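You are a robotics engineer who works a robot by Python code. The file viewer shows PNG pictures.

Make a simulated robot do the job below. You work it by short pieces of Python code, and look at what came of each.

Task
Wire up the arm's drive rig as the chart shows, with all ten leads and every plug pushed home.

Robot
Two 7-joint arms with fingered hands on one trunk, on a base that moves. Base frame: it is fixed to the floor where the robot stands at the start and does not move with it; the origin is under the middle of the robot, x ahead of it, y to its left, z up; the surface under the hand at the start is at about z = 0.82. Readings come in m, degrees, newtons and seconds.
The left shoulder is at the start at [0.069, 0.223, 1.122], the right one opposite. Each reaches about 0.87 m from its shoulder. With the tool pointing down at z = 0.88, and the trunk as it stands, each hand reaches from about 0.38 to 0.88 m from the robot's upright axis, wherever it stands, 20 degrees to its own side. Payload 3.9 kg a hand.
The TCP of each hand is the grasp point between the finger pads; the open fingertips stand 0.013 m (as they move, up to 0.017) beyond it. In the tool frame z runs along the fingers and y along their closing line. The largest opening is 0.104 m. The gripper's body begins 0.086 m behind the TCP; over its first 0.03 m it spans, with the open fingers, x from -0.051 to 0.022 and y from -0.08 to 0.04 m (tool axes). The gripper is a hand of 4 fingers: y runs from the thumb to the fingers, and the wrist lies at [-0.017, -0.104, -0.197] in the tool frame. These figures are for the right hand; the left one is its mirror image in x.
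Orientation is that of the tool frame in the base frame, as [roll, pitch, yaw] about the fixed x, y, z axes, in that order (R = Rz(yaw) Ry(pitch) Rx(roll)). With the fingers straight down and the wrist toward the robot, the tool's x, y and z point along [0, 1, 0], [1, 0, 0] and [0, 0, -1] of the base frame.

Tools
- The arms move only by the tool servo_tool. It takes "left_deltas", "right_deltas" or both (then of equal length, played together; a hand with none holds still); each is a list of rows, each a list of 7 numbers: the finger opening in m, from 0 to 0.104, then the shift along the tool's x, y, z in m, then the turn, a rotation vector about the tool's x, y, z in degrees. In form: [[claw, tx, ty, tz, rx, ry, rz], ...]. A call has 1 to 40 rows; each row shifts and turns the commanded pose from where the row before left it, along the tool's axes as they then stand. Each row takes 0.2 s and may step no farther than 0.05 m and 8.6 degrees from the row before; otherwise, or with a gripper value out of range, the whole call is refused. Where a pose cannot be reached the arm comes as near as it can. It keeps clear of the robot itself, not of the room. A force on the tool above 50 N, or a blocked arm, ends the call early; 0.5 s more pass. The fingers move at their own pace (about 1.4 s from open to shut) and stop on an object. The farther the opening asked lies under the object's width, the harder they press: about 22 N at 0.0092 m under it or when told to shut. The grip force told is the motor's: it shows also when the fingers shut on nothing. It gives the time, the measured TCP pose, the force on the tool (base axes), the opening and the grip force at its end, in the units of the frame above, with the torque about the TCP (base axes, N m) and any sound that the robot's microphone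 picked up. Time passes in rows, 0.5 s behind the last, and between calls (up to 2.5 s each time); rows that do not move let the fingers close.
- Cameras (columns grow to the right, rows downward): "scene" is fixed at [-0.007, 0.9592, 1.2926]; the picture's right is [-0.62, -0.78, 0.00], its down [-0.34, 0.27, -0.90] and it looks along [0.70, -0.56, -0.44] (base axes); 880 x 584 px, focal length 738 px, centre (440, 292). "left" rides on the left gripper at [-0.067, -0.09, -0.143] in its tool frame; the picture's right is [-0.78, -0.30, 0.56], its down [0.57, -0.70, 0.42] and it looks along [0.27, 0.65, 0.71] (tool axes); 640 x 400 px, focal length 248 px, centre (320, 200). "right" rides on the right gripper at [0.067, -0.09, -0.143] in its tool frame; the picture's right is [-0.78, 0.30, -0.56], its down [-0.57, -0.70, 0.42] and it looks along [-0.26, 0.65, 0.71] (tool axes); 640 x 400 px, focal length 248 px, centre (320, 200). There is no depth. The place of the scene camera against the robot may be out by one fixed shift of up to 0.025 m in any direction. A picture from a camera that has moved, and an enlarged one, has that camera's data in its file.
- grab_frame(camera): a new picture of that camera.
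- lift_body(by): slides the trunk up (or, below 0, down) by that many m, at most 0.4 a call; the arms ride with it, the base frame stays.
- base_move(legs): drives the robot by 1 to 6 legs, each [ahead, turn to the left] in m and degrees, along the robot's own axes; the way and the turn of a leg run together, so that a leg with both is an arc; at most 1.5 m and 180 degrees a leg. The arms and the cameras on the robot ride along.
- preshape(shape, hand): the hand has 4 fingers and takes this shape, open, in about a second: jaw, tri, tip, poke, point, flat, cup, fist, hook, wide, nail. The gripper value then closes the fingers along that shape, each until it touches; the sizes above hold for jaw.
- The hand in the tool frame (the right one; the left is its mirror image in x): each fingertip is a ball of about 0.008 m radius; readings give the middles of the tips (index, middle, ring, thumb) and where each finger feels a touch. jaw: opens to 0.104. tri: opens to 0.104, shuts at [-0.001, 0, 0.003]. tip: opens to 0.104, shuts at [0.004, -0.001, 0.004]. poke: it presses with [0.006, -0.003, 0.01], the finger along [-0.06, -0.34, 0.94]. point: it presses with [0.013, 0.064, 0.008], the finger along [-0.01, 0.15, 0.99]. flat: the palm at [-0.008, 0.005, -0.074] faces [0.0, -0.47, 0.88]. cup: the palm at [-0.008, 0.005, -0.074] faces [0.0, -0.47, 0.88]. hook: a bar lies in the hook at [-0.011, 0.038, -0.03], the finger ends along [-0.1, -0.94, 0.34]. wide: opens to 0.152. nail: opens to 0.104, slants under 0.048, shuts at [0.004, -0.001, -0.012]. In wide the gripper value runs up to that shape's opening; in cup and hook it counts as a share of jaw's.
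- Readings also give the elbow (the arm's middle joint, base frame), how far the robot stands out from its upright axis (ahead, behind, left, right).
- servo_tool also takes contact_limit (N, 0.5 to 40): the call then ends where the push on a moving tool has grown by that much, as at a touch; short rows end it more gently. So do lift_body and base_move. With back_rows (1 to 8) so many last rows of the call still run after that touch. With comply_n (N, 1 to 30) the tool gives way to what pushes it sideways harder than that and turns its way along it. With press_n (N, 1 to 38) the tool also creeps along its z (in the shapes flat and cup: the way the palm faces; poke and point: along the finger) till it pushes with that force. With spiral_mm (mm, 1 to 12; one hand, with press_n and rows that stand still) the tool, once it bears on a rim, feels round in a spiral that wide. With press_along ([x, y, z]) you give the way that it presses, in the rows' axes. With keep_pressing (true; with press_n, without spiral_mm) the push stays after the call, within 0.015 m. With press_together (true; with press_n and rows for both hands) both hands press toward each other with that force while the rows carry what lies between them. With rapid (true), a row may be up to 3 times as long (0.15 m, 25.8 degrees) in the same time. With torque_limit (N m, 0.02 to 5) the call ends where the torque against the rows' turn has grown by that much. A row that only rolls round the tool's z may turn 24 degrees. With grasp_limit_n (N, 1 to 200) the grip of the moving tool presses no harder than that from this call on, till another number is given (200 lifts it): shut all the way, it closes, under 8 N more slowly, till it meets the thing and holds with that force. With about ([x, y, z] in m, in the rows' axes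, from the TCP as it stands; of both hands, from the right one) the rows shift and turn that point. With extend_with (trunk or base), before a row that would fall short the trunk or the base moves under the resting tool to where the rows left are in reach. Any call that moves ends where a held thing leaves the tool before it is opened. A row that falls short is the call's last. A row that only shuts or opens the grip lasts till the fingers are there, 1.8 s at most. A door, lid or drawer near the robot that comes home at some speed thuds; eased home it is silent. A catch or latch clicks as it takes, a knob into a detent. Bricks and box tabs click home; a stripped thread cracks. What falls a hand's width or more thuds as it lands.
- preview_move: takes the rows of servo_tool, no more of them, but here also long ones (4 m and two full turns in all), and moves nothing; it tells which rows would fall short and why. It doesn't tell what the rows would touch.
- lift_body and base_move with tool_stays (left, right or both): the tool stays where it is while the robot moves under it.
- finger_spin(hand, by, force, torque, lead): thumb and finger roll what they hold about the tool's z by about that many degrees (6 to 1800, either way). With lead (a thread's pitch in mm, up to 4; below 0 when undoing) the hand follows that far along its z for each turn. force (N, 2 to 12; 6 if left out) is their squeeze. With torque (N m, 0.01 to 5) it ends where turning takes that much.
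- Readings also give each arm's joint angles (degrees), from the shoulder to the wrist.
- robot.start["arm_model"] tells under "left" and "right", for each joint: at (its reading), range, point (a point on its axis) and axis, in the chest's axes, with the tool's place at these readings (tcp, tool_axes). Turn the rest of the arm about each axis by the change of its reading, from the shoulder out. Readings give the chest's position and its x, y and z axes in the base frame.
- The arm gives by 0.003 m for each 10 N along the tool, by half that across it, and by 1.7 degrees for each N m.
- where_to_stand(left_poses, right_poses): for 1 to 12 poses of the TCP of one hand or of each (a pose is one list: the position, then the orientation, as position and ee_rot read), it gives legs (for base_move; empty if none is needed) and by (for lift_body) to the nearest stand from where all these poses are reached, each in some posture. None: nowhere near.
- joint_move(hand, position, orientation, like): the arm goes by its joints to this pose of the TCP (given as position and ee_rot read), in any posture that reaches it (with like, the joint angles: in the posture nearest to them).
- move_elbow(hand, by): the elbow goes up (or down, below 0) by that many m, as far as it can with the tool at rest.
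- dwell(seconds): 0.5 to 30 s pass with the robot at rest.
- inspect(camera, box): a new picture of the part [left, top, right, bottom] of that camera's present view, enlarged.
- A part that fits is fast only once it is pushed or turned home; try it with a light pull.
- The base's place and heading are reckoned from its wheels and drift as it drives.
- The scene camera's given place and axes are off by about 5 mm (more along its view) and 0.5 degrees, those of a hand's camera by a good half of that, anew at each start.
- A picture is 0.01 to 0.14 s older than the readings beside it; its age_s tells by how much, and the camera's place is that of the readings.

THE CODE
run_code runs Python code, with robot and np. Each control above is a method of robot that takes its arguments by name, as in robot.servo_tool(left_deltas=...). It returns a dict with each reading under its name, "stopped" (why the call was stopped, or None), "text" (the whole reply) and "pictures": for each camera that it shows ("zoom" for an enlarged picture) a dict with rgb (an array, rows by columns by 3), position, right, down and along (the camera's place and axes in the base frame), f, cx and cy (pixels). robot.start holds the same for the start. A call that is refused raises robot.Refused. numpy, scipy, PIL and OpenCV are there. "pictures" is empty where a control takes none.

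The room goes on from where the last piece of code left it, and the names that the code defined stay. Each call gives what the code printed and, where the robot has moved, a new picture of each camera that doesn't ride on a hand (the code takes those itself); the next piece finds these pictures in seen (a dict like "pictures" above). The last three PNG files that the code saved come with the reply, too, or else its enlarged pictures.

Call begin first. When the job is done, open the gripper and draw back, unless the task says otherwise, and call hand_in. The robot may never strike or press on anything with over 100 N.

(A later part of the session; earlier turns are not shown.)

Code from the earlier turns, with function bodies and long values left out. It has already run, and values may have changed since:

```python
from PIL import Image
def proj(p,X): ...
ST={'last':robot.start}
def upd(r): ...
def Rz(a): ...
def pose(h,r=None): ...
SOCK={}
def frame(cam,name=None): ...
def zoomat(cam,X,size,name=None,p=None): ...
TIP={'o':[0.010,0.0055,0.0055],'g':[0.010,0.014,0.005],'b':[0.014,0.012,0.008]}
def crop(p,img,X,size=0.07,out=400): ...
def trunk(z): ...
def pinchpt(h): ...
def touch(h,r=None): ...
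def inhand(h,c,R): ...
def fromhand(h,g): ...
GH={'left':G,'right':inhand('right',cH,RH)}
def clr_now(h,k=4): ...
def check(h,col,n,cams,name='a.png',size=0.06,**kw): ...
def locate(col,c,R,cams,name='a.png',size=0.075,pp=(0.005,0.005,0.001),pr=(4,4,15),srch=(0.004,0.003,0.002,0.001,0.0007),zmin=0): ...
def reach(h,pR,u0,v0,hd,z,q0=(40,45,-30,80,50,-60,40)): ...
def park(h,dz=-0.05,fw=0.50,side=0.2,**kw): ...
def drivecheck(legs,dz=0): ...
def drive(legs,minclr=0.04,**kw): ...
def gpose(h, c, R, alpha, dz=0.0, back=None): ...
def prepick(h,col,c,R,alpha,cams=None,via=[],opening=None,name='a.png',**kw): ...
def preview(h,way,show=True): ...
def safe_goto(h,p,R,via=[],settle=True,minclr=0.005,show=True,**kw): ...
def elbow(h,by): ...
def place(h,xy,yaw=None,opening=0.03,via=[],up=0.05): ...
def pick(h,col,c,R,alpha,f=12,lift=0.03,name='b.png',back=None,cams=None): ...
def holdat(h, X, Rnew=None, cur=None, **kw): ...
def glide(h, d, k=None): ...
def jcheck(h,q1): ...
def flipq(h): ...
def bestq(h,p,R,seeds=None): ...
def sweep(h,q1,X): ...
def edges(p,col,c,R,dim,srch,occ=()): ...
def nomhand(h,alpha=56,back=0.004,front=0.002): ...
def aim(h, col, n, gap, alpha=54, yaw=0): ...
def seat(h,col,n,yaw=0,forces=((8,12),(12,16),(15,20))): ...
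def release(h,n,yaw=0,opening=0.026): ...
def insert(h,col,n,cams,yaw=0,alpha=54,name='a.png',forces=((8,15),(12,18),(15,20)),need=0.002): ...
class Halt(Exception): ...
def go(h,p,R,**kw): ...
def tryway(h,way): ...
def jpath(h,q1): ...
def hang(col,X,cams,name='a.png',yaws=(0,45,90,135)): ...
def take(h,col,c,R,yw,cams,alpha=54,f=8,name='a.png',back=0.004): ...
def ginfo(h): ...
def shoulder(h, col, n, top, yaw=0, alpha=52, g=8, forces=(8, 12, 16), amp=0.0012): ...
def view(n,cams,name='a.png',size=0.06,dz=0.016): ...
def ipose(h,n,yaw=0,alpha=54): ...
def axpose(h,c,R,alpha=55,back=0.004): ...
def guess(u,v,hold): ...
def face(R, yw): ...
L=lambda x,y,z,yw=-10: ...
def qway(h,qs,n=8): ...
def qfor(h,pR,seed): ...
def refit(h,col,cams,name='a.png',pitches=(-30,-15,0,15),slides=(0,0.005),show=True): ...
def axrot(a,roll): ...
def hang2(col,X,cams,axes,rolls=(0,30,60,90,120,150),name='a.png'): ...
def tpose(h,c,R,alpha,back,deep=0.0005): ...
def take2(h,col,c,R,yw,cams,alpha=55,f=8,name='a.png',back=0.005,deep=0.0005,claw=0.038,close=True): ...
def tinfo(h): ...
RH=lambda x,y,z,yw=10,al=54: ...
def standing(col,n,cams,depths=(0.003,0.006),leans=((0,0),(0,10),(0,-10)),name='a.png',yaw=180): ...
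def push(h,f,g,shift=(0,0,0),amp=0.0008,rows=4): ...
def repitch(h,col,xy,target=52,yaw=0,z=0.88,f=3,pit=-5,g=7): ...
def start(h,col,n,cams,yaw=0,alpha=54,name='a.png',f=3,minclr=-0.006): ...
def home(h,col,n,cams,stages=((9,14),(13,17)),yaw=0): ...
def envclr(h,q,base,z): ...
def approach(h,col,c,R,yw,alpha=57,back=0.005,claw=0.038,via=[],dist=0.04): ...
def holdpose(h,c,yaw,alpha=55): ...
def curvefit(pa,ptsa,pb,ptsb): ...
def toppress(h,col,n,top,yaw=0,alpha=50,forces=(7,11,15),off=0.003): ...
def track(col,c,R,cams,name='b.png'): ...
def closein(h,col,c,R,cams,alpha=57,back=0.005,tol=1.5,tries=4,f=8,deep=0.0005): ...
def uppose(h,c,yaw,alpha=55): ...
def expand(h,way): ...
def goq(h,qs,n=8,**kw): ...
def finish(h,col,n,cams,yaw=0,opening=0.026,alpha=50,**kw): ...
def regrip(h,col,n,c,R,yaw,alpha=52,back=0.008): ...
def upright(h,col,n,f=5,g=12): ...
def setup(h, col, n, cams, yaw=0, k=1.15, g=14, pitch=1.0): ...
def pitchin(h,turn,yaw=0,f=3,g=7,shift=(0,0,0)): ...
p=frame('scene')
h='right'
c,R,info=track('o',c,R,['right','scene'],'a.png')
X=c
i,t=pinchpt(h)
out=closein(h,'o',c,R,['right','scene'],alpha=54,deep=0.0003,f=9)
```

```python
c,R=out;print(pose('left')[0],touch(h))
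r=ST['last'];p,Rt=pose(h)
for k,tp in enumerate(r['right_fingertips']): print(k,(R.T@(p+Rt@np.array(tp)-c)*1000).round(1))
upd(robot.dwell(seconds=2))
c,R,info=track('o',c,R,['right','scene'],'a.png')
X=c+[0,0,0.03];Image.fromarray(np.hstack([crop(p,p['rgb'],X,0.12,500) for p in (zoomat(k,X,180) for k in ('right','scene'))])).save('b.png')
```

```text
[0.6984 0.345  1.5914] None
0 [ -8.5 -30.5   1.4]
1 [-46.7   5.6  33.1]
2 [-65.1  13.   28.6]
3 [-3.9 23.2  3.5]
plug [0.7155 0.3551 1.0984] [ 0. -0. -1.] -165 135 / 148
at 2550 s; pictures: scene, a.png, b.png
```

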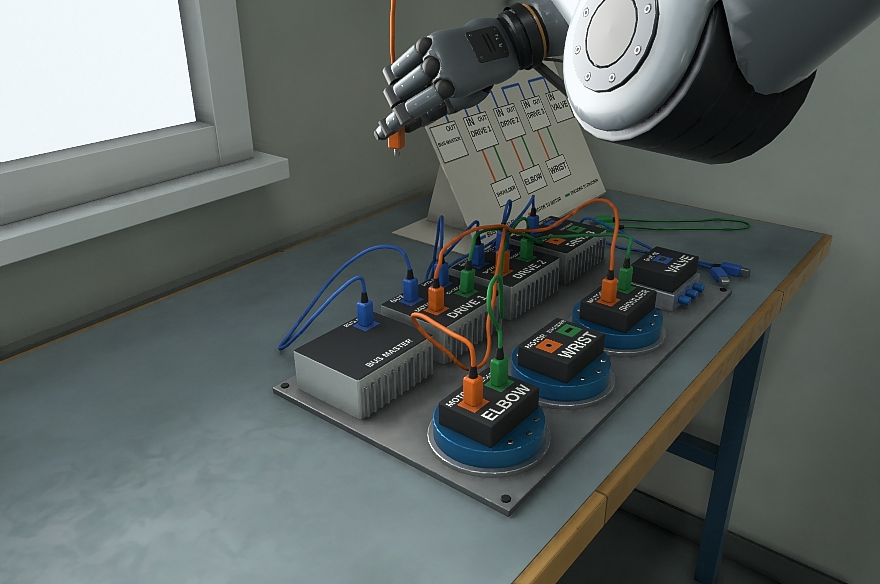

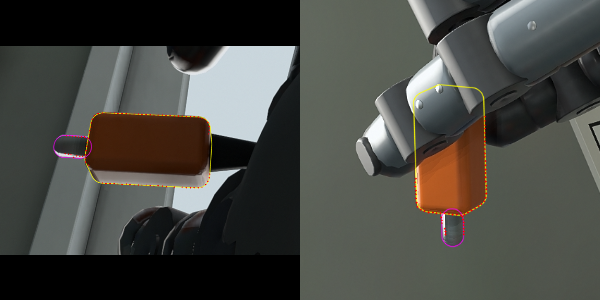

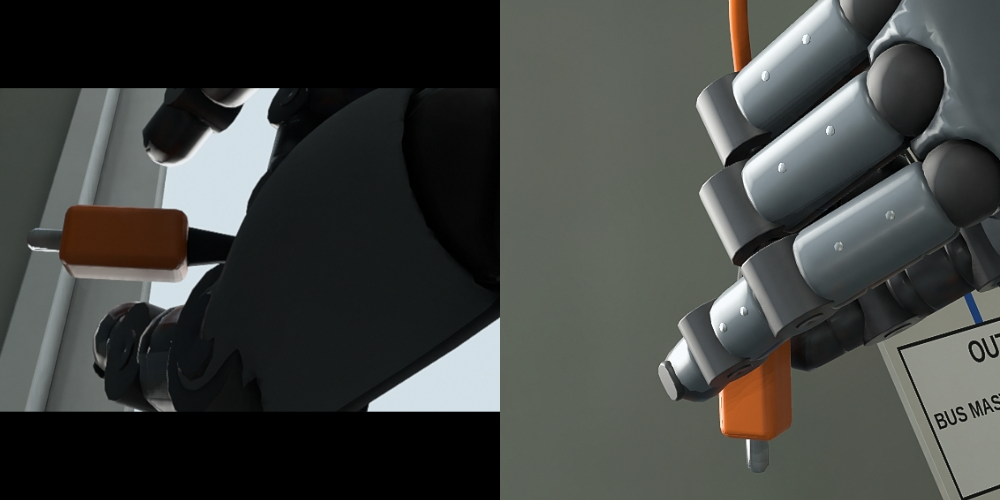

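```python
out=closein(h,'o',c,R,['right','scene'],alpha=58,deep=0.0003,f=9)
print(out if out is True else 'not closed')
```

```text
plug [0.7146 0.3547 1.0976] [ 0.  0. -1.] -164 149 / 158
off [ 0.7 -0.7  0.1]
right p [0.7146 0.354  1.1084] F [-0.2 -0.1 -0.2] w 0.0075 g 9.1 i--t stop  {}
tip [0.7157 0.3527 1.0984] axis [ 0.06  -0.114 -0.992] nyaw -164.2 94 / 114 sd [0.5 0.4 0.1 0.7 0.8 1.7] shift [ 0.1 -0.5] align []
right alpha 56.6 side tilt -7.1 normal vs closing -0.6 pinch in plug [-5.1 -0.8 -0.1]
contacts in plug [array([-5.9, -7.4, -0.8]), array([-4.3,  7.3, -0.3])]
True
at 2555 s; pictures: scene, b.png, a.png
```

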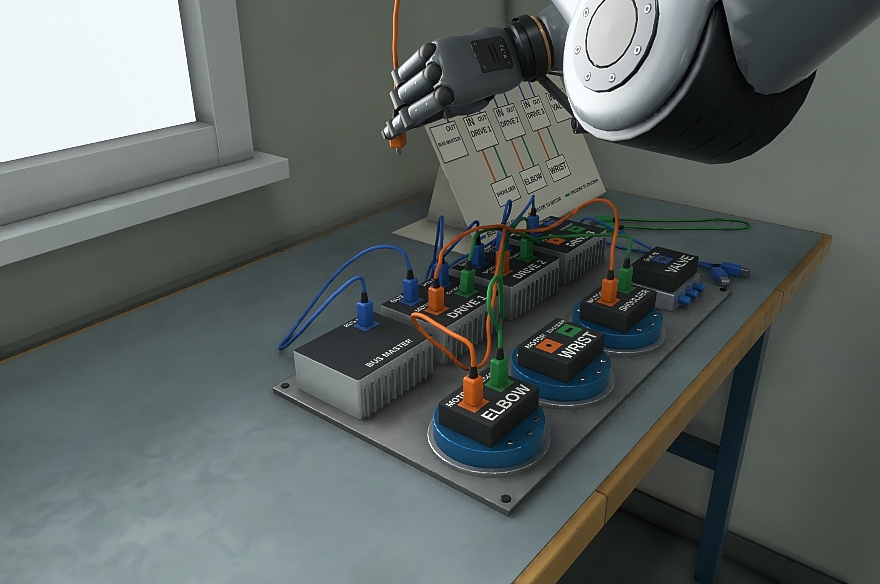

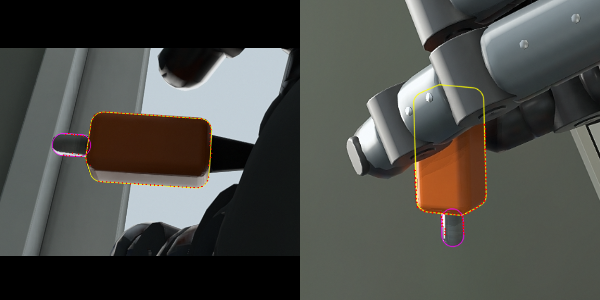

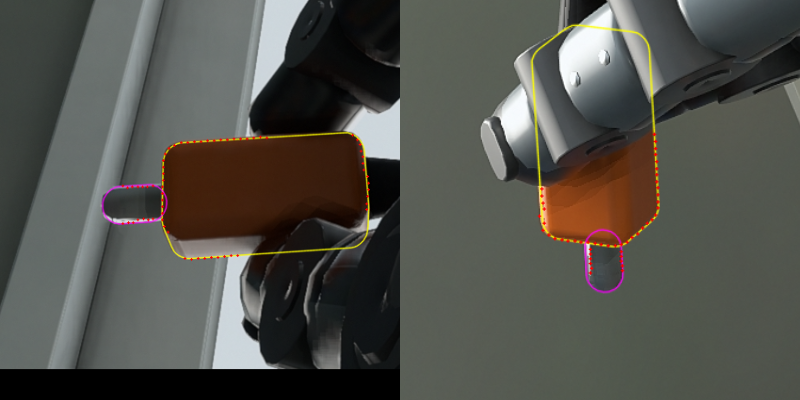

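```python
r=go('left',*L(.70,.40,1.47,-5),step=0.015)
r=go('right',*RH(.68,.20,1.15,10,56),step=0.015)
r=go('left',*L(.70,.30,1.36,-5),step=0.015)
trunk(1.36)
r=go('right',*RH(.68,.04,1.02,0,54),step=0.012)
c,R,ps=check('right','o',None,['right','left'],'a.png');ginfo('right')
p=frame('left');Image.fromarray(p['rgb']).resize((960,600)).save('b.png')
```

```text
left err 1.3 0.1 q [ 125   72 -121  105  -26    2   92] F [ 0.3  0.1 -0.2] w 0.0036 clr 0.181 fore other fore now 0.452 fore
right err 1.9 0.2 q [ 36  72 -62 111  67   3 -56] F [ 0.  -0.   0.2] w 0.0075 clr 0.179 cam plugs now 0.222 cam
left err 2.1 0.3 q [ 118   50 -124  102  -24  -18   95] F [-0.2  0.3 -0.5] w 0.0036 clr 0.159 mcp other palm now 0.434 cam
chest [0.0548 0.3731 1.3609] None
right err 2.5 0.4 q [ 41  82 -81  99  59  23 -39] F [0.  0.3 0. ] w 0.0075 clr 0.136 cam motors now 0.133 cam
tip [0.6785 0.0382 1.0139] axis [-0.045 -0.165 -0.985] nyaw -179.8 79 / 92 sd [0.4 0.2 0.1 0.7 0.6 1.4] shift [-0.2 -0. ] align []
right alpha 57.3 side tilt -9.3 normal vs closing -0.4 pinch in plug [-4.3  0.5 -0.6]
at 2575 s; pictures: scene, a.png, b.png
```

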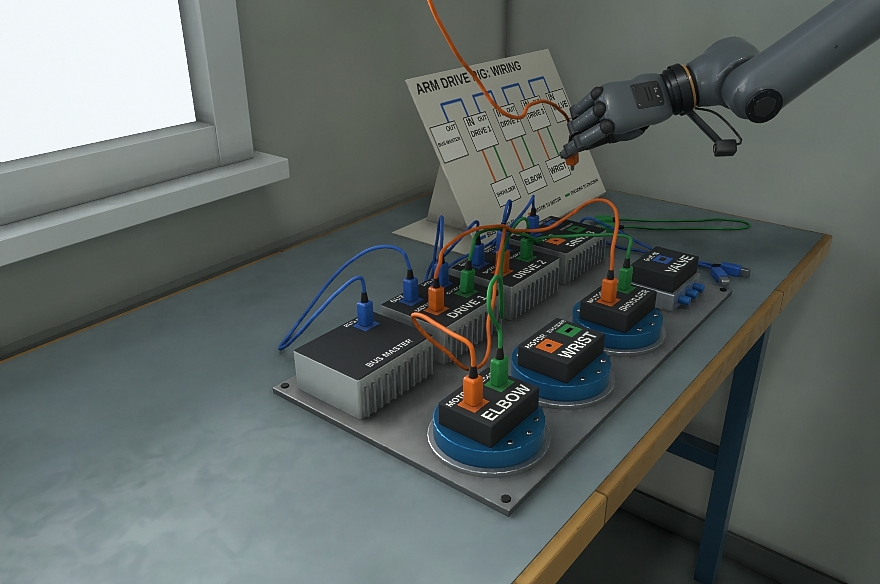

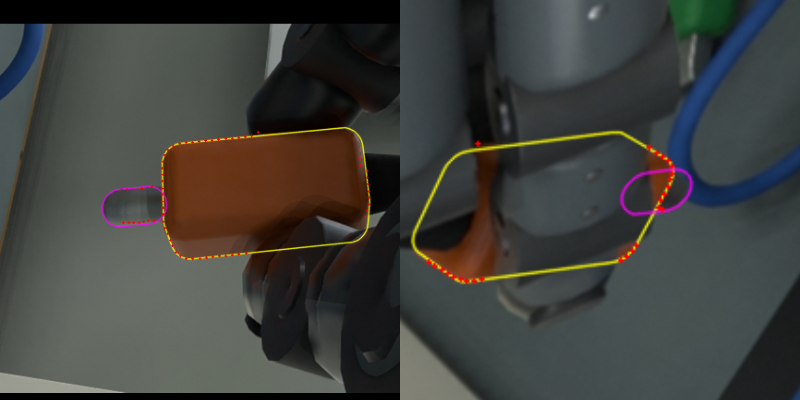

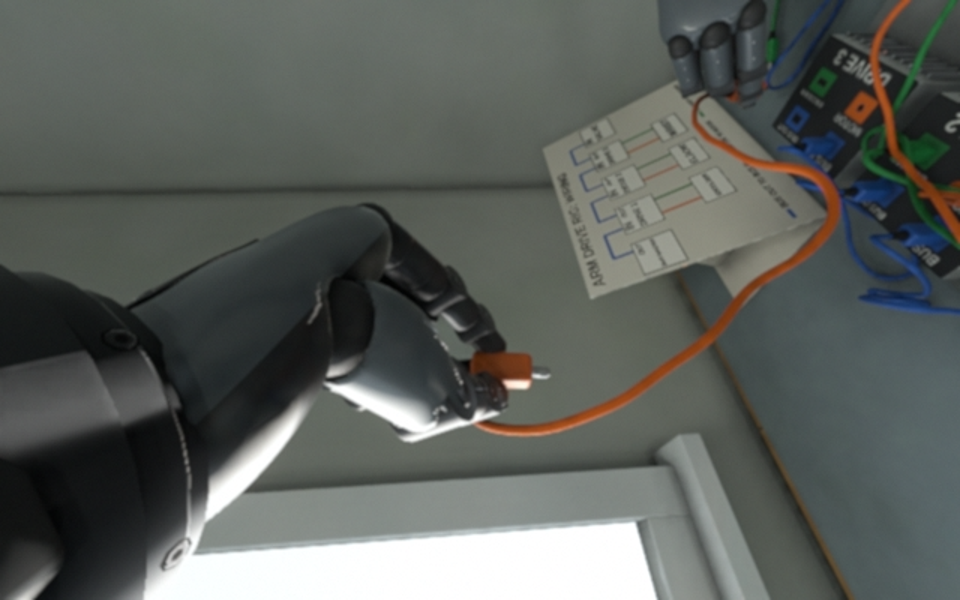

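```python
r=go('left',*L(.70,.28,1.20,-5),step=0.015)
h='right'
r=go(h,*aim(h,'o','D3_mot',0.05,54,15),step=0.012)
out=start(h,'o','D3_mot',['right','left','scene'],yaw=15,alpha=54)
```

```text
left err 2.6 0.3 q [ 109   43 -123   98  -27  -25   96] F [-0.2  0.1 -0.2] w 0.0036 clr 0.215 mcp other palm now 0.276 cam
right err 1.3 0.1 q [  48   61 -100   57   39   58  -10] F [-0.1 -0.2 -0.1] w 0.0075 clr 0.076 cam motors now 0.076 cam
right err 1.4 0.1 q [  45   52 -101   44   40   63   -9] F [-0.3 -0.1 -0.1] w 0.0075 clr 0.042 thumb drives now 0.041 thumb
tip [ 1.1 -1.8 11.8] axis [-0.047 -0.008 -0.999] nyaw -166.1 120 / 152 sd [0.3 0.3 0.1 0.6 0.4 1.3] shift [-0.2 -0.1 -0.2 -0. ] align [array([-0.4, -0.4]), None, array([-0.1, -0.1])]
tip [-1.3  1.8  1.5] axis [-0.067 -0.006 -0.998] nyaw -165.5 110 / 131 sd [0.3 0.3 0.1 0.6 0.4 1.2] shift [-0.4  0.1  0.  -0.5] align [None, None, array([-0.1, -0. ])]
[(np.float64(0.032), 'thumb', 'drives'), (np.float64(0.038), 'cam', 'motors')]
right p [0.6994 0.0342 0.9118] F [0.3 0.1 3. ] w 0.0068 g 8.9 i--t stop  {}
moved mm [ 1.1 -2.6 -6.5] planned [-0.5 -1.9  0. ]
tip [-1.   1.3 -1.8] axis [-0.06   0.005 -0.998] nyaw -166.6 102 / 120 sd [0.3 0.3 0.1 0.6 0.5 1.2] shift [-0.4  0.   0.  -0.4] align [None, None, array([-0.1, -0. ])]
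[(np.float64(0.027), 'thumb', 'drives'), (np.float64(0.037), 'cam', 'motors')]
at 2586 s; pictures: scene, a.png
```

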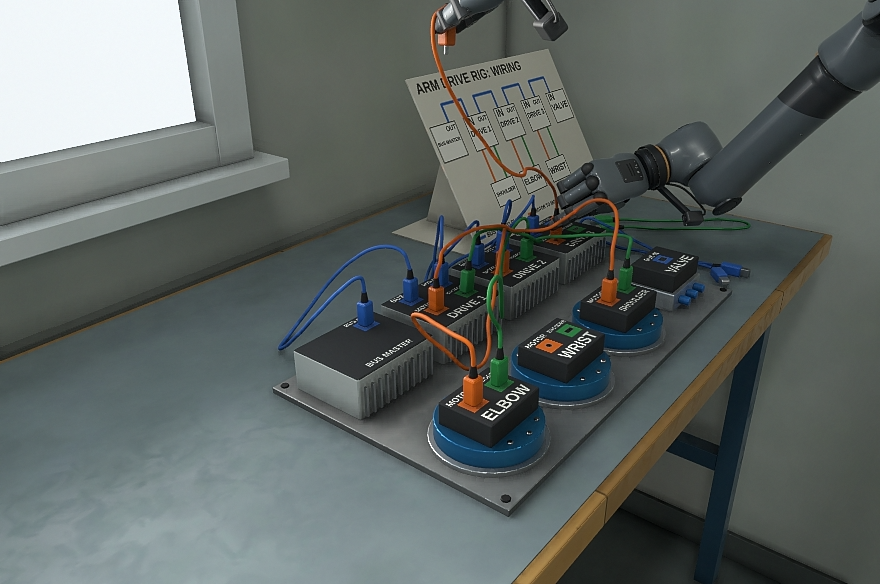

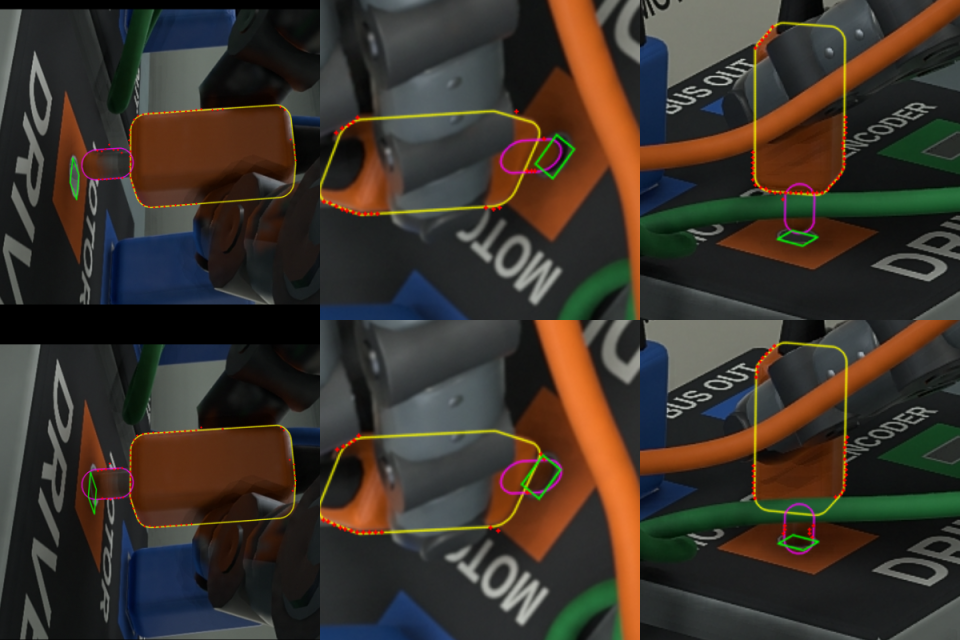

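```python
def drivehome(h,col,n,cams,yaw=0,f1=7,f2=12,g=17,tries=2):
    s=1 if h=='right' else -1;full=TIP[col][0]
    c,R=fromhand(h,GH[h]);lean=R[:,0]*[1,1,0]*0.028
    r=push(h,f1,13,np.clip(lean-s*0.0008*(Rz(yaw)@[0,1,0]),-0.003,0.003),amp=0.0006)
    for k in range(tries):
        if 'heard' in r or r['stopped']: break
        c,R=setup(h,col,n,cams,yaw);lean=R[:,0]*[1,1,0]*0.028
        r=push(h,f2+k,g,np.clip(lean-s*0.0013*(Rz(yaw)@[0,1,0]),-0.003,0.003),amp=0.0006)
    c,R=standing(col,n,cams,depths=(full*0.5,full*0.95),leans=((0,0),(0,s*-6)),yaw=180+yaw);GH[h]=inhand(h,c,R);clr_now(h,2)
    return r.get('heard')
print(drivehome(h,'o','D3_mot',['right','scene'],yaw=15,tries=1))
```

```text
right p [0.6969 0.0338 0.9087] F [0.7 1.1 6.8] w 0.0068 g 13.4 i--t stop  {}
moved mm [-2.5 -0.4 -3.1]
eased F [0.3 1.1 2.2] [0.6974 0.0334 0.9093]
[55, 55, 52, 23]
tip [-0.7  0.8 -4.3] axis [ 0.004 -0.01  -1.   ] nyaw -167.2 67 / 79
turn [0.7 0.2 0. ]
right p [0.6968 0.0335 0.9101] F [0.6 1.5 2.7] w 0.0059 g 14.1 i--t stop  {}
[52, 36]
tip [-0.6  0.9 -4.3] axis [ 0.009  0.023 -1.   ] nyaw -168.5 65 / 78
[(np.float64(0.024), 'thumb', 'drives'), (np.float64(0.035), 'cam', 'motors')]
right p [0.6971 0.0337 0.9039] F [ 0.1  2.7 11. ] w 0.0053 g 17.3 i--t stop  {'heard': 'snap'}
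moved mm [ 0.2  0.1 -6.2]
[24, 15, 29, 30]
tip [ -1.    0.  -10.4] axis [-0.035  0.018 -0.999] nyaw -167.8 42 / 54
[(np.float64(0.017), 'thumb', 'drives'), (np.float64(0.032), 'cam', 'motors')]
snap
at 2595 s; pictures: scene, b.png, a.png
```

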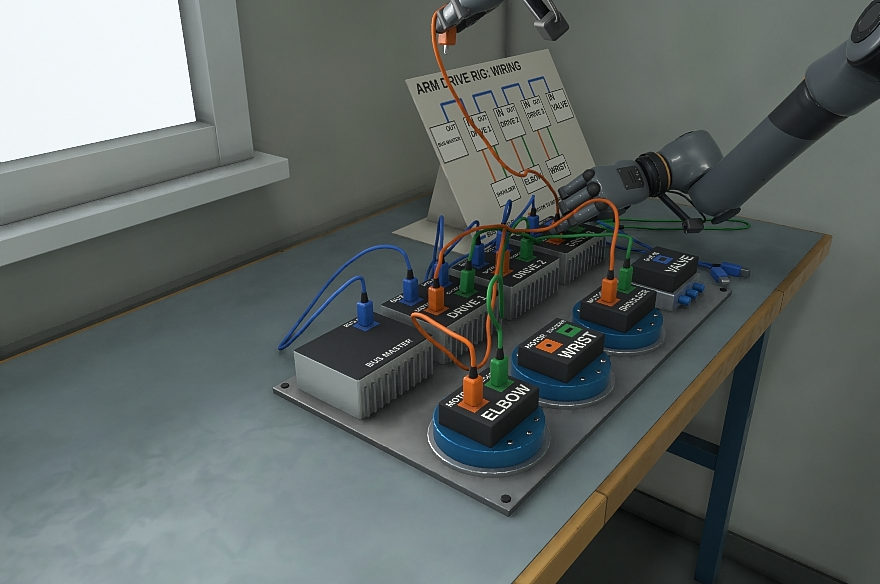

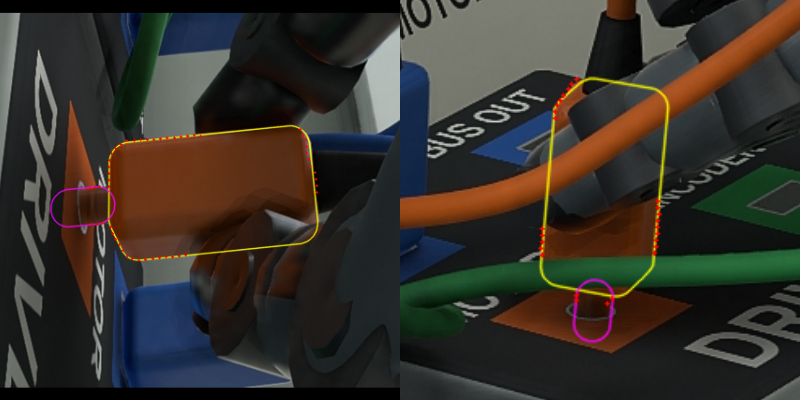

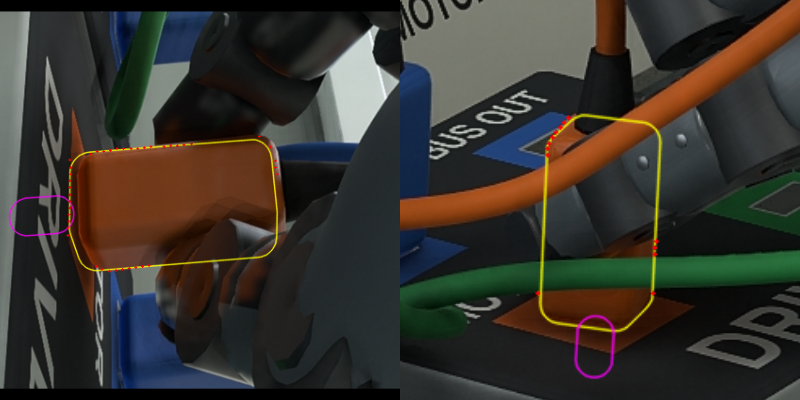

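```python
release('right','D3_mot',yaw=15)
r=go('right',*RH(.60,-.06,1.08,35,45),step=0.015)
c,R=refit('left','o',['left','scene'],pitches=(-15,0,15),slides=(0,0.004));tinfo('left')
```

```text
eased F [1.7 2.  0.9] [0.6967 0.0335 0.905 ]
right p [0.639  0.0166 0.9804] F [ 0.4 -0.4  0. ] w 0.0267 g 0.2  stop  {}
right err 2.1 0.3 q [  64   84 -113   63   12   79    0] F [-0.1  0.2 -0. ] w 0.0267 clr 0.126 thumb motors now 0.192 wrist
[59, 75, 75, 75, 82, 81]
left alpha 57.5 side tilt -7.2 normal vs closing 1.9 pinch in plug [-6.2  0.1  4.1]
contacts in plug [array([-5.1,  6.8,  3.6]), array([-5.9, -7.6,  4. ])]
at 2604 s; pictures: scene, a.png
```

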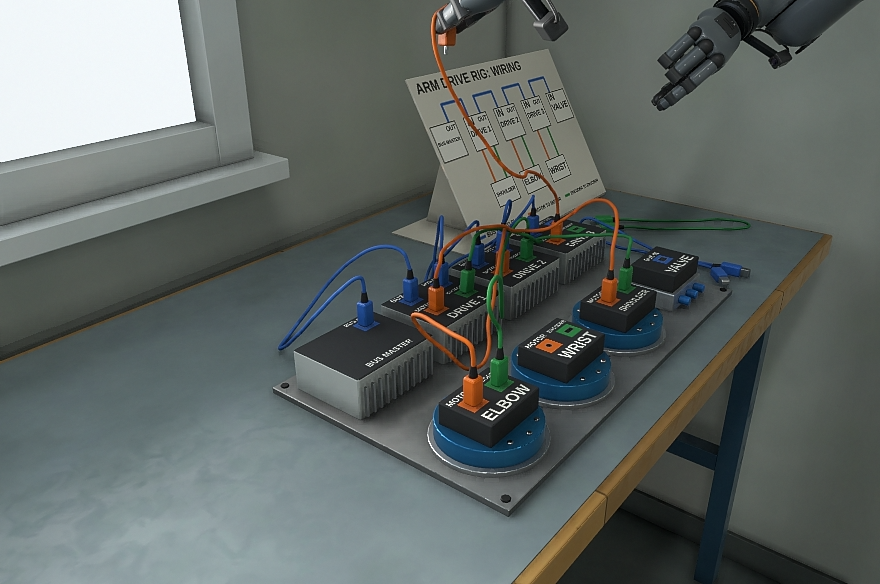

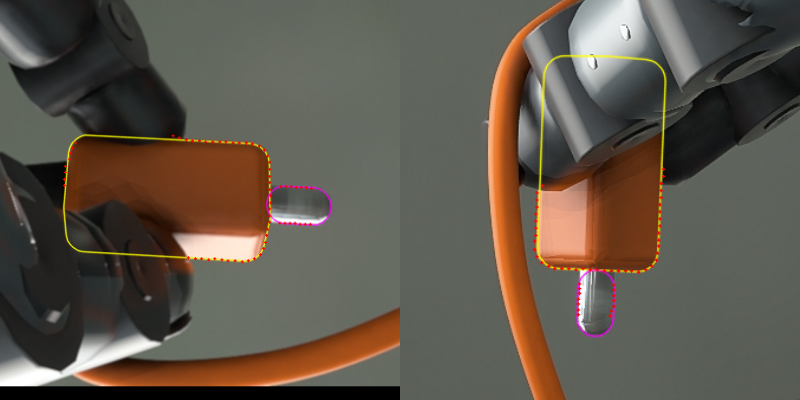

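```python
h='left'
r=go(h,*L(.60,.29,1.14,-5),step=0.012)
r=go(h,*L(.52,.33,1.04,-10),step=0.012)
c,R,ps=check(h,'o',None,['left','right','scene'],'a.png');ginfo(h)
p=frame('right');Image.fromarray(p['rgb']).resize((960,600)).save('b.png')
```

```text
left err 1.8 0.3 q [ 108   42 -129  116  -26  -45   91] F [-0.2 -0.4  0. ] w 0.0036 clr 0.236 thumb plugs now 0.235 thumb
left err 1.9 0.5 q [  83   48 -126  117  -48  -50   84] F [-0.1 -0.4  0.2] w 0.0036 clr 0.141 thumb plugs now 0.14 thumb
tip [0.5238 0.3318 1.0335] axis [-0.057  0.135 -0.989] nyaw 169.7 106 / 124 sd [0.5 0.3 0.1 0.8 0.5 1.2] shift [2.  0.3 0.  0. ] align []
left alpha 58.7 side tilt -7.3 normal vs closing 0.2 pinch in plug [-5.3  0.2  4.5]
at 2611 s; pictures: scene, a.png, b.png
```

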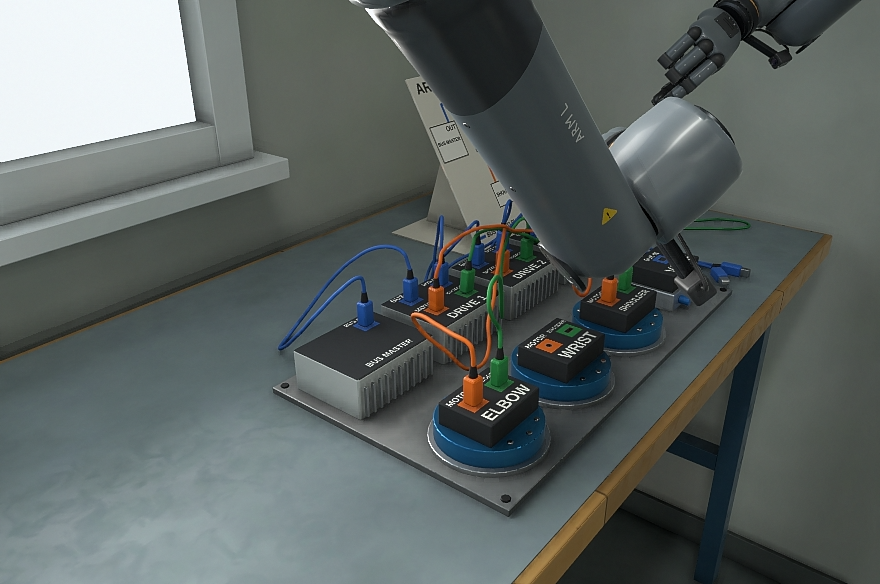

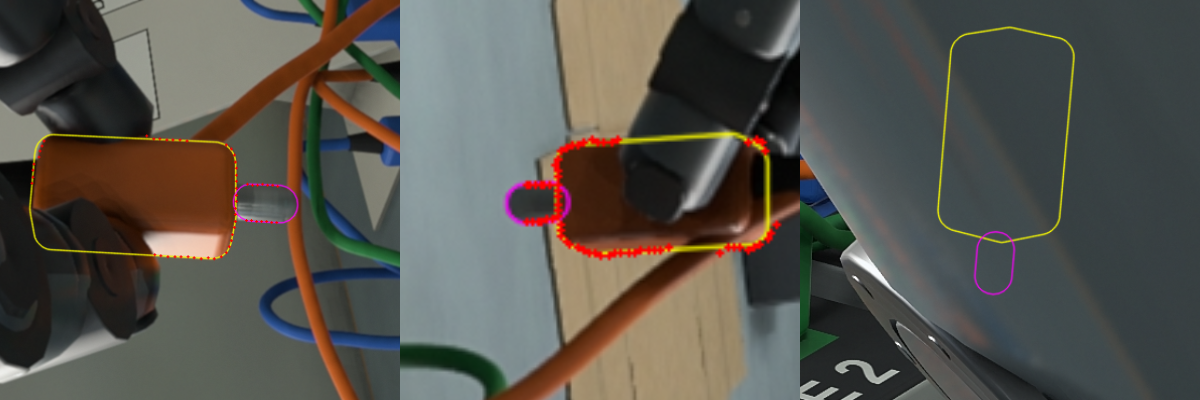

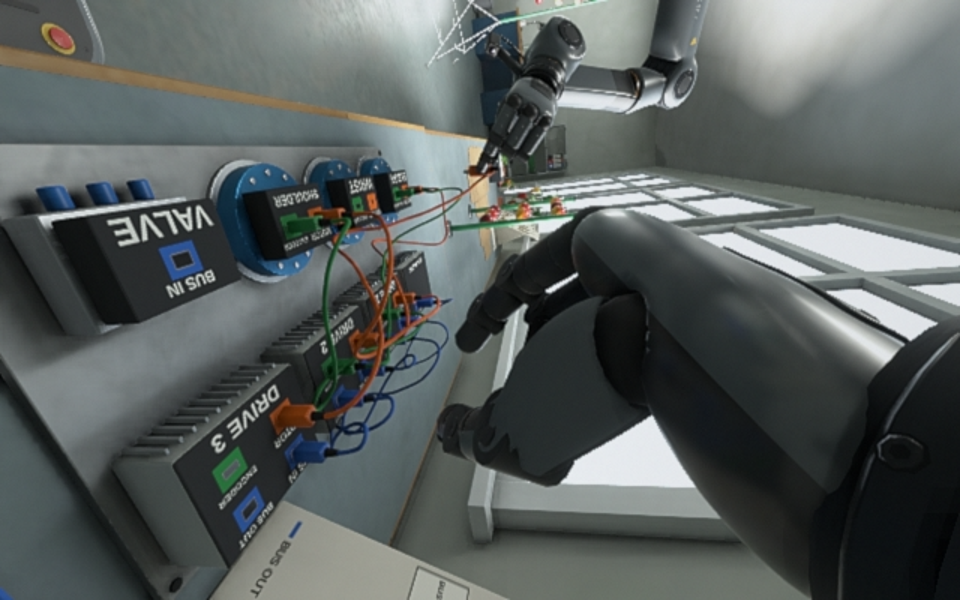

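```python
r=elbow('left',-0.2)
r=go(h,*aim(h,'o','W_mot',0.04,56,0),step=0.012)
c,R,ps=check(h,'o','W_mot',['left','right','scene'],'a.png');ginfo(h)
p=frame('left');Image.fromarray(p['rgb']).resize((960,600)).save('b.png')
```

```text
elbow [0.2431 0.7824 1.1779] [ 21  48 -70 119 -32 -27  19] None
left err 0.5 0.1 q [ -3  18 -48  93 -74  -8  36] F [ 0.2 -0.1  0.1] w 0.0033 clr 0.07 thumb motors now 0.07 thumb
tip [ 0.7 -0.5 40.4] axis [-0.036  0.002 -0.999] nyaw 178.8 128 / 158 sd [0.4 0.2 0.1 0.7 0.4 1.3] shift [-0.1  0.5  0.4  0.2] align [None, array([ 1.6, -1. ]), array([-0.4, -0.2])]
left alpha 58.1 side tilt -7.5 normal vs closing -1.2 pinch in plug [-4.9  0.1  4.7]
at 2616 s; pictures: scene, a.png, b.png
```

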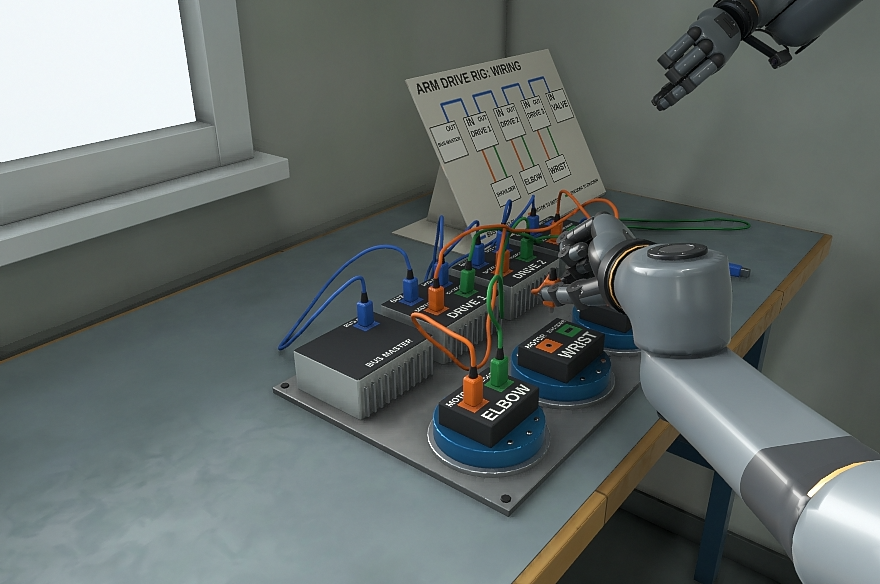

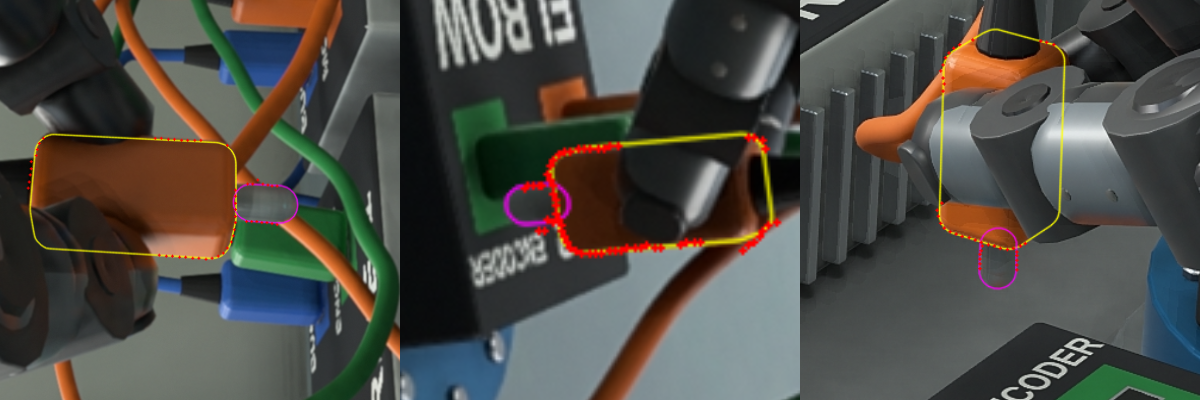

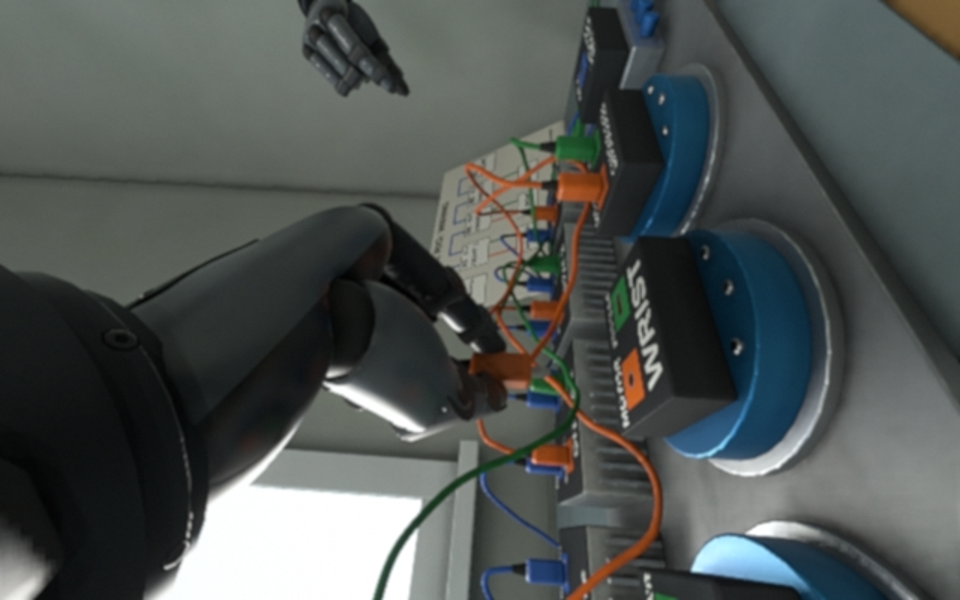

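```python
out=start(h,'o','W_mot',['left','scene'],yaw=0,alpha=58)
```

```text
left err 1.4 0.4 q [-21  -7 -29  86 -77  13   8] F [0.1 0.1 0. ] w 0.0033 clr 0.04 thumb motors now 0.04 thumb
tip [-1.3 -0.2 11.4] axis [-0.028 -0.017 -0.999] nyaw -178.8 88 / 96 sd [0.7 0.3 0.1 0.7 0.7 1.9] shift [-0.  -0.2] align [array([-1.2, -0.3]), array([-0.2, -0.3])]
tip [-1.  -0.2  3. ] axis [-0.028  0.006 -1.   ] nyaw -178.1 75 / 91 sd [0.7 0.3 0.1 0.9 0.7 2.1] shift [-0.1 -0.4] align [array([ 1.1, -0.4]), None]
[(np.float64(0.033), 'thumb', 'motors'), (np.float64(0.059), 'palm', 'motors')]
left p [0.541  0.3051 0.9121] F [-0.1 -0.1  2.6] w 0.0042 g 10.8 i--t stop  {}
moved mm [ 0.7  0.  -6.5] planned [0.2 0.3 0. ]
tip [-0.5  1.7 -0.6] axis [-0.006  0.068 -0.998] nyaw -177.9 74 / 89 sd [0.7 0.3 0.1 0.9 0.7 2.1] shift [-0.1  0.1] align [None, None]
[(np.float64(0.026), 'thumb', 'motors'), (np.float64(0.053), 'palm', 'motors')]
at 2622 s; pictures: scene, a.png
```

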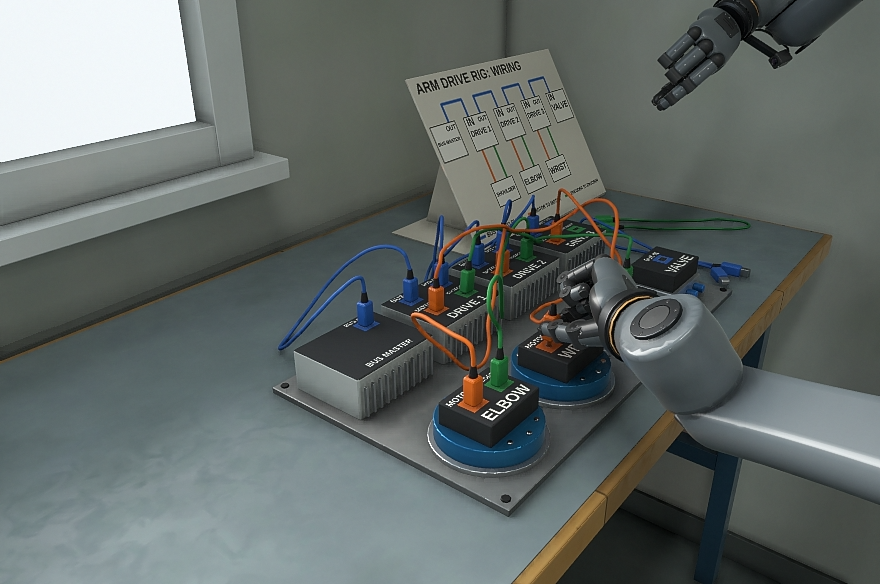

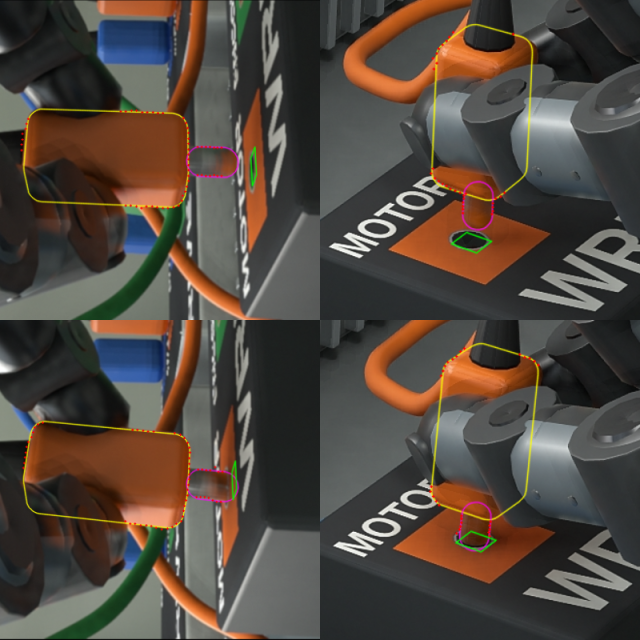

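```python
r=push(h,4,12,(0.0008,0.0,0),amp=0.001)
c,R=standing('o','W_mot',['left','scene'],depths=(0.001,0.004),leans=((0,0),(0,6)),name='a.png',yaw=182);GH[h]=inhand(h,c,R);tinfo(h)
i,t=pinchpt(h);print('index',((i-SOCK['W_mot'])*1000).round(1),'thumb',((t-SOCK['W_mot'])*1000).round(1))
```

```text
left p [0.5412 0.304  0.9109] F [-0.5 -0.1  3.7] w 0.0033 g 11.7 i--t stop  {}
moved mm [ 0.1 -1.1 -1.2]
[49, 46, 53, 35]
tip [-0.1  1.5 -3.2] axis [-0.014  0.068 -0.998] nyaw -175.7 63 / 73
contacts in plug [array([-5.3,  9.7,  2.5]), array([-5.3, -5.8,  3.6])]
index [ -2.2 -12.6  25.2] thumb [-2.1 10.6 26.3]
at 2626 s; pictures: scene, a.png
```

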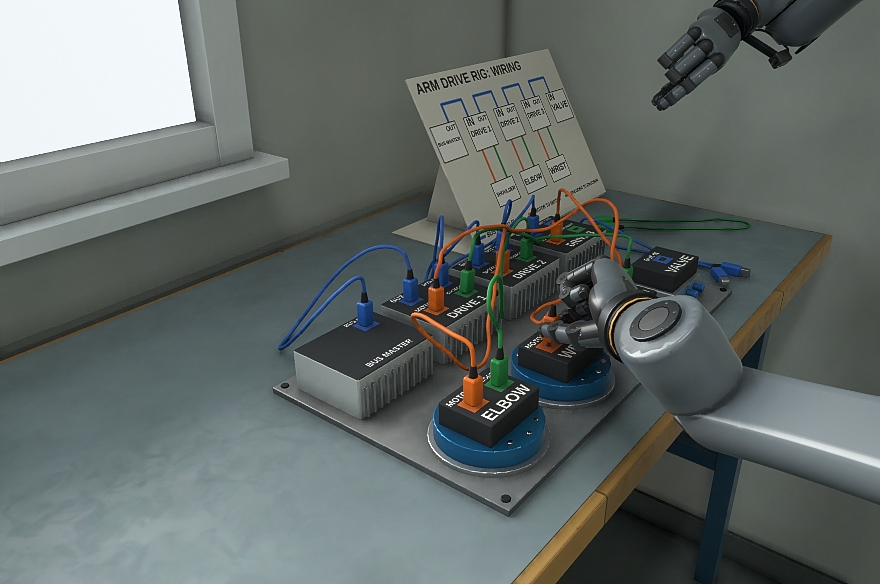

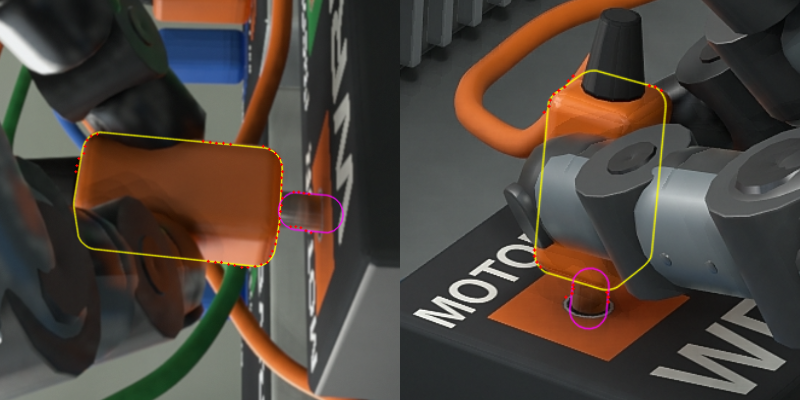

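```python
print(drivehome(h,'o','W_mot',['left','scene'],yaw=2,tries=1))
i,t=pinchpt(h);print('index',((i-SOCK['W_mot'])*1000).round(1),'thumb',((t-SOCK['W_mot'])*1000).round(1))
```

```text
left p [0.5397 0.3066 0.9083] F [-0.5 -1.8  6.9] w 0.0026 g 13.3 i--t stop  {}
moved mm [-1.5  2.6 -2.6]
eased F [ 0.3 -2.   1.3] [0.5407 0.3087 0.91  ]
[37, 37, 14, 10]
tip [ 0.9  0.  -4.2] axis [ 0.009 -0.058 -0.998] nyaw -174.2 49 / 61
turn [3.9 0.6 0. ]
left p [0.5423 0.3064 0.9116] F [-0.4 -2.6  0.8] w 0.0024 g 13.9 i--t stop  {}
[37, 16]
tip [-0.1  1.8 -4.3] axis [-0.031  0.018 -0.999] nyaw -176.0 50 / 63
[(np.float64(0.026), 'thumb', 'motors'), (np.float64(0.051), 'palm', 'motors')]
left p [0.5393 0.3053 0.9035] F [-0.6 -3.   9.2] w 0.0029 g 16.9 i--t stop  {'heard': 'snap'}
moved mm [-3.  -1.1 -8.1]
[27, 32, 12, 25]
tip [ 1.4  1.1 -7.9] axis [ 0.066  0.014 -0.998] nyaw -176.3 36 / 40
[(np.float64(0.02), 'thumb', 'motors'), (np.float64(0.046), 'palm', 'motors')]
snap
index [ -4.3 -10.3  18. ] thumb [-3.7 13.  20.9]
at 2636 s; pictures: scene, b.png, a.png
```

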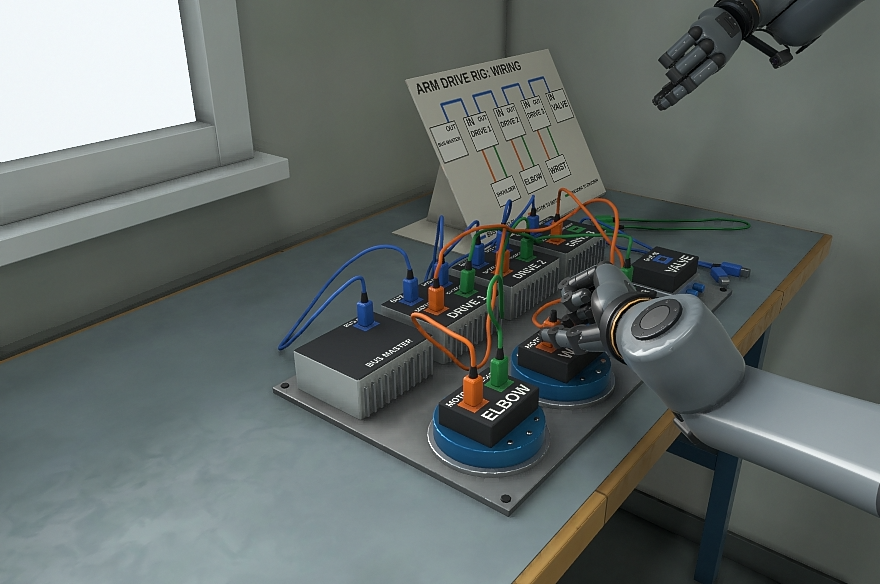

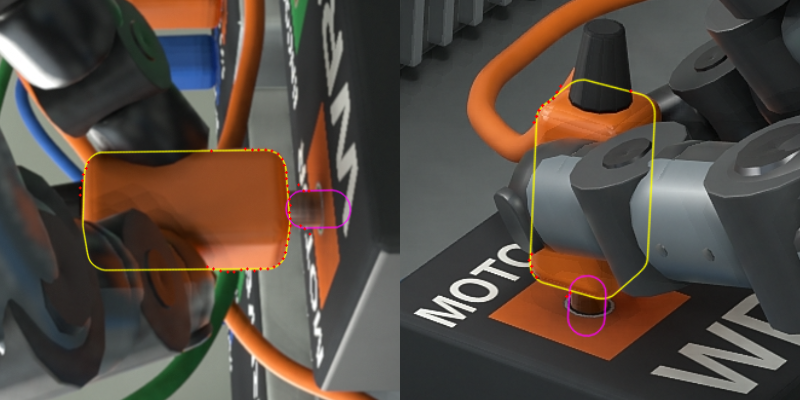

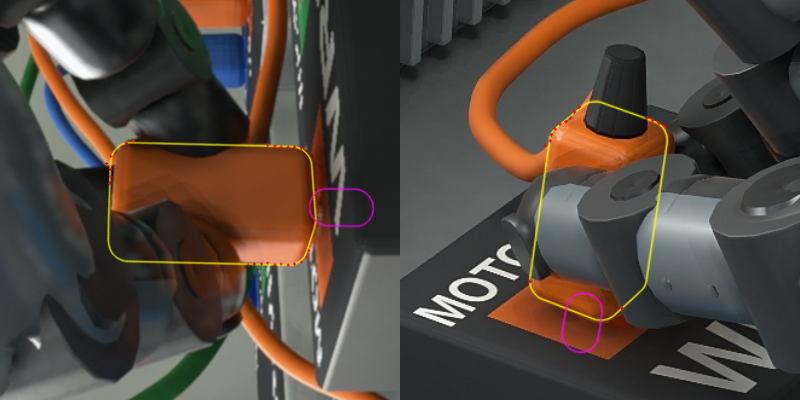

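```python
r=push(h,9,15,(0.003,-0.0005,0),amp=0.0005)
release('left','W_mot',yaw=2,opening=0.026)
r=go(h,*L(.48,.33,1.02,-5),step=0.012)
view('W_mot',['left','right','scene'],'b.png',size=0.09,dz=0.025)
c,R=standing('o','W_mot',['left','scene'],depths=(0.006,0.009),leans=((0,0),),name='a.png',yaw=182)
```

```text
left p [0.5417 0.3052 0.9052] F [-3.5 -2.2  8.9] w 0.0029 g 15.3 i--t stop  {}
moved mm [ 2.4 -0.1  1.7]
eased F [-2.6 -2.4  0.5] [0.5408 0.3069 0.9061]
left p [0.4829 0.3058 0.9814] F [-1.  -0.7 -0.3] w 0.0249 g 0.0  stop  {}
left err 1.3 0.5 q [ -1  35 -60 122 -33 -30  -2] F [ 0.1  0.  -0. ] w 0.0249 clr 0.135 thumb plugs now 0.147 thumb
[55, 46]
tip [-1.7  0.8 -7.9] axis [-0.053 -0.007 -0.999] nyaw -174.1 71 / 87
at 2649 s; pictures: scene, b.png, a.png
```

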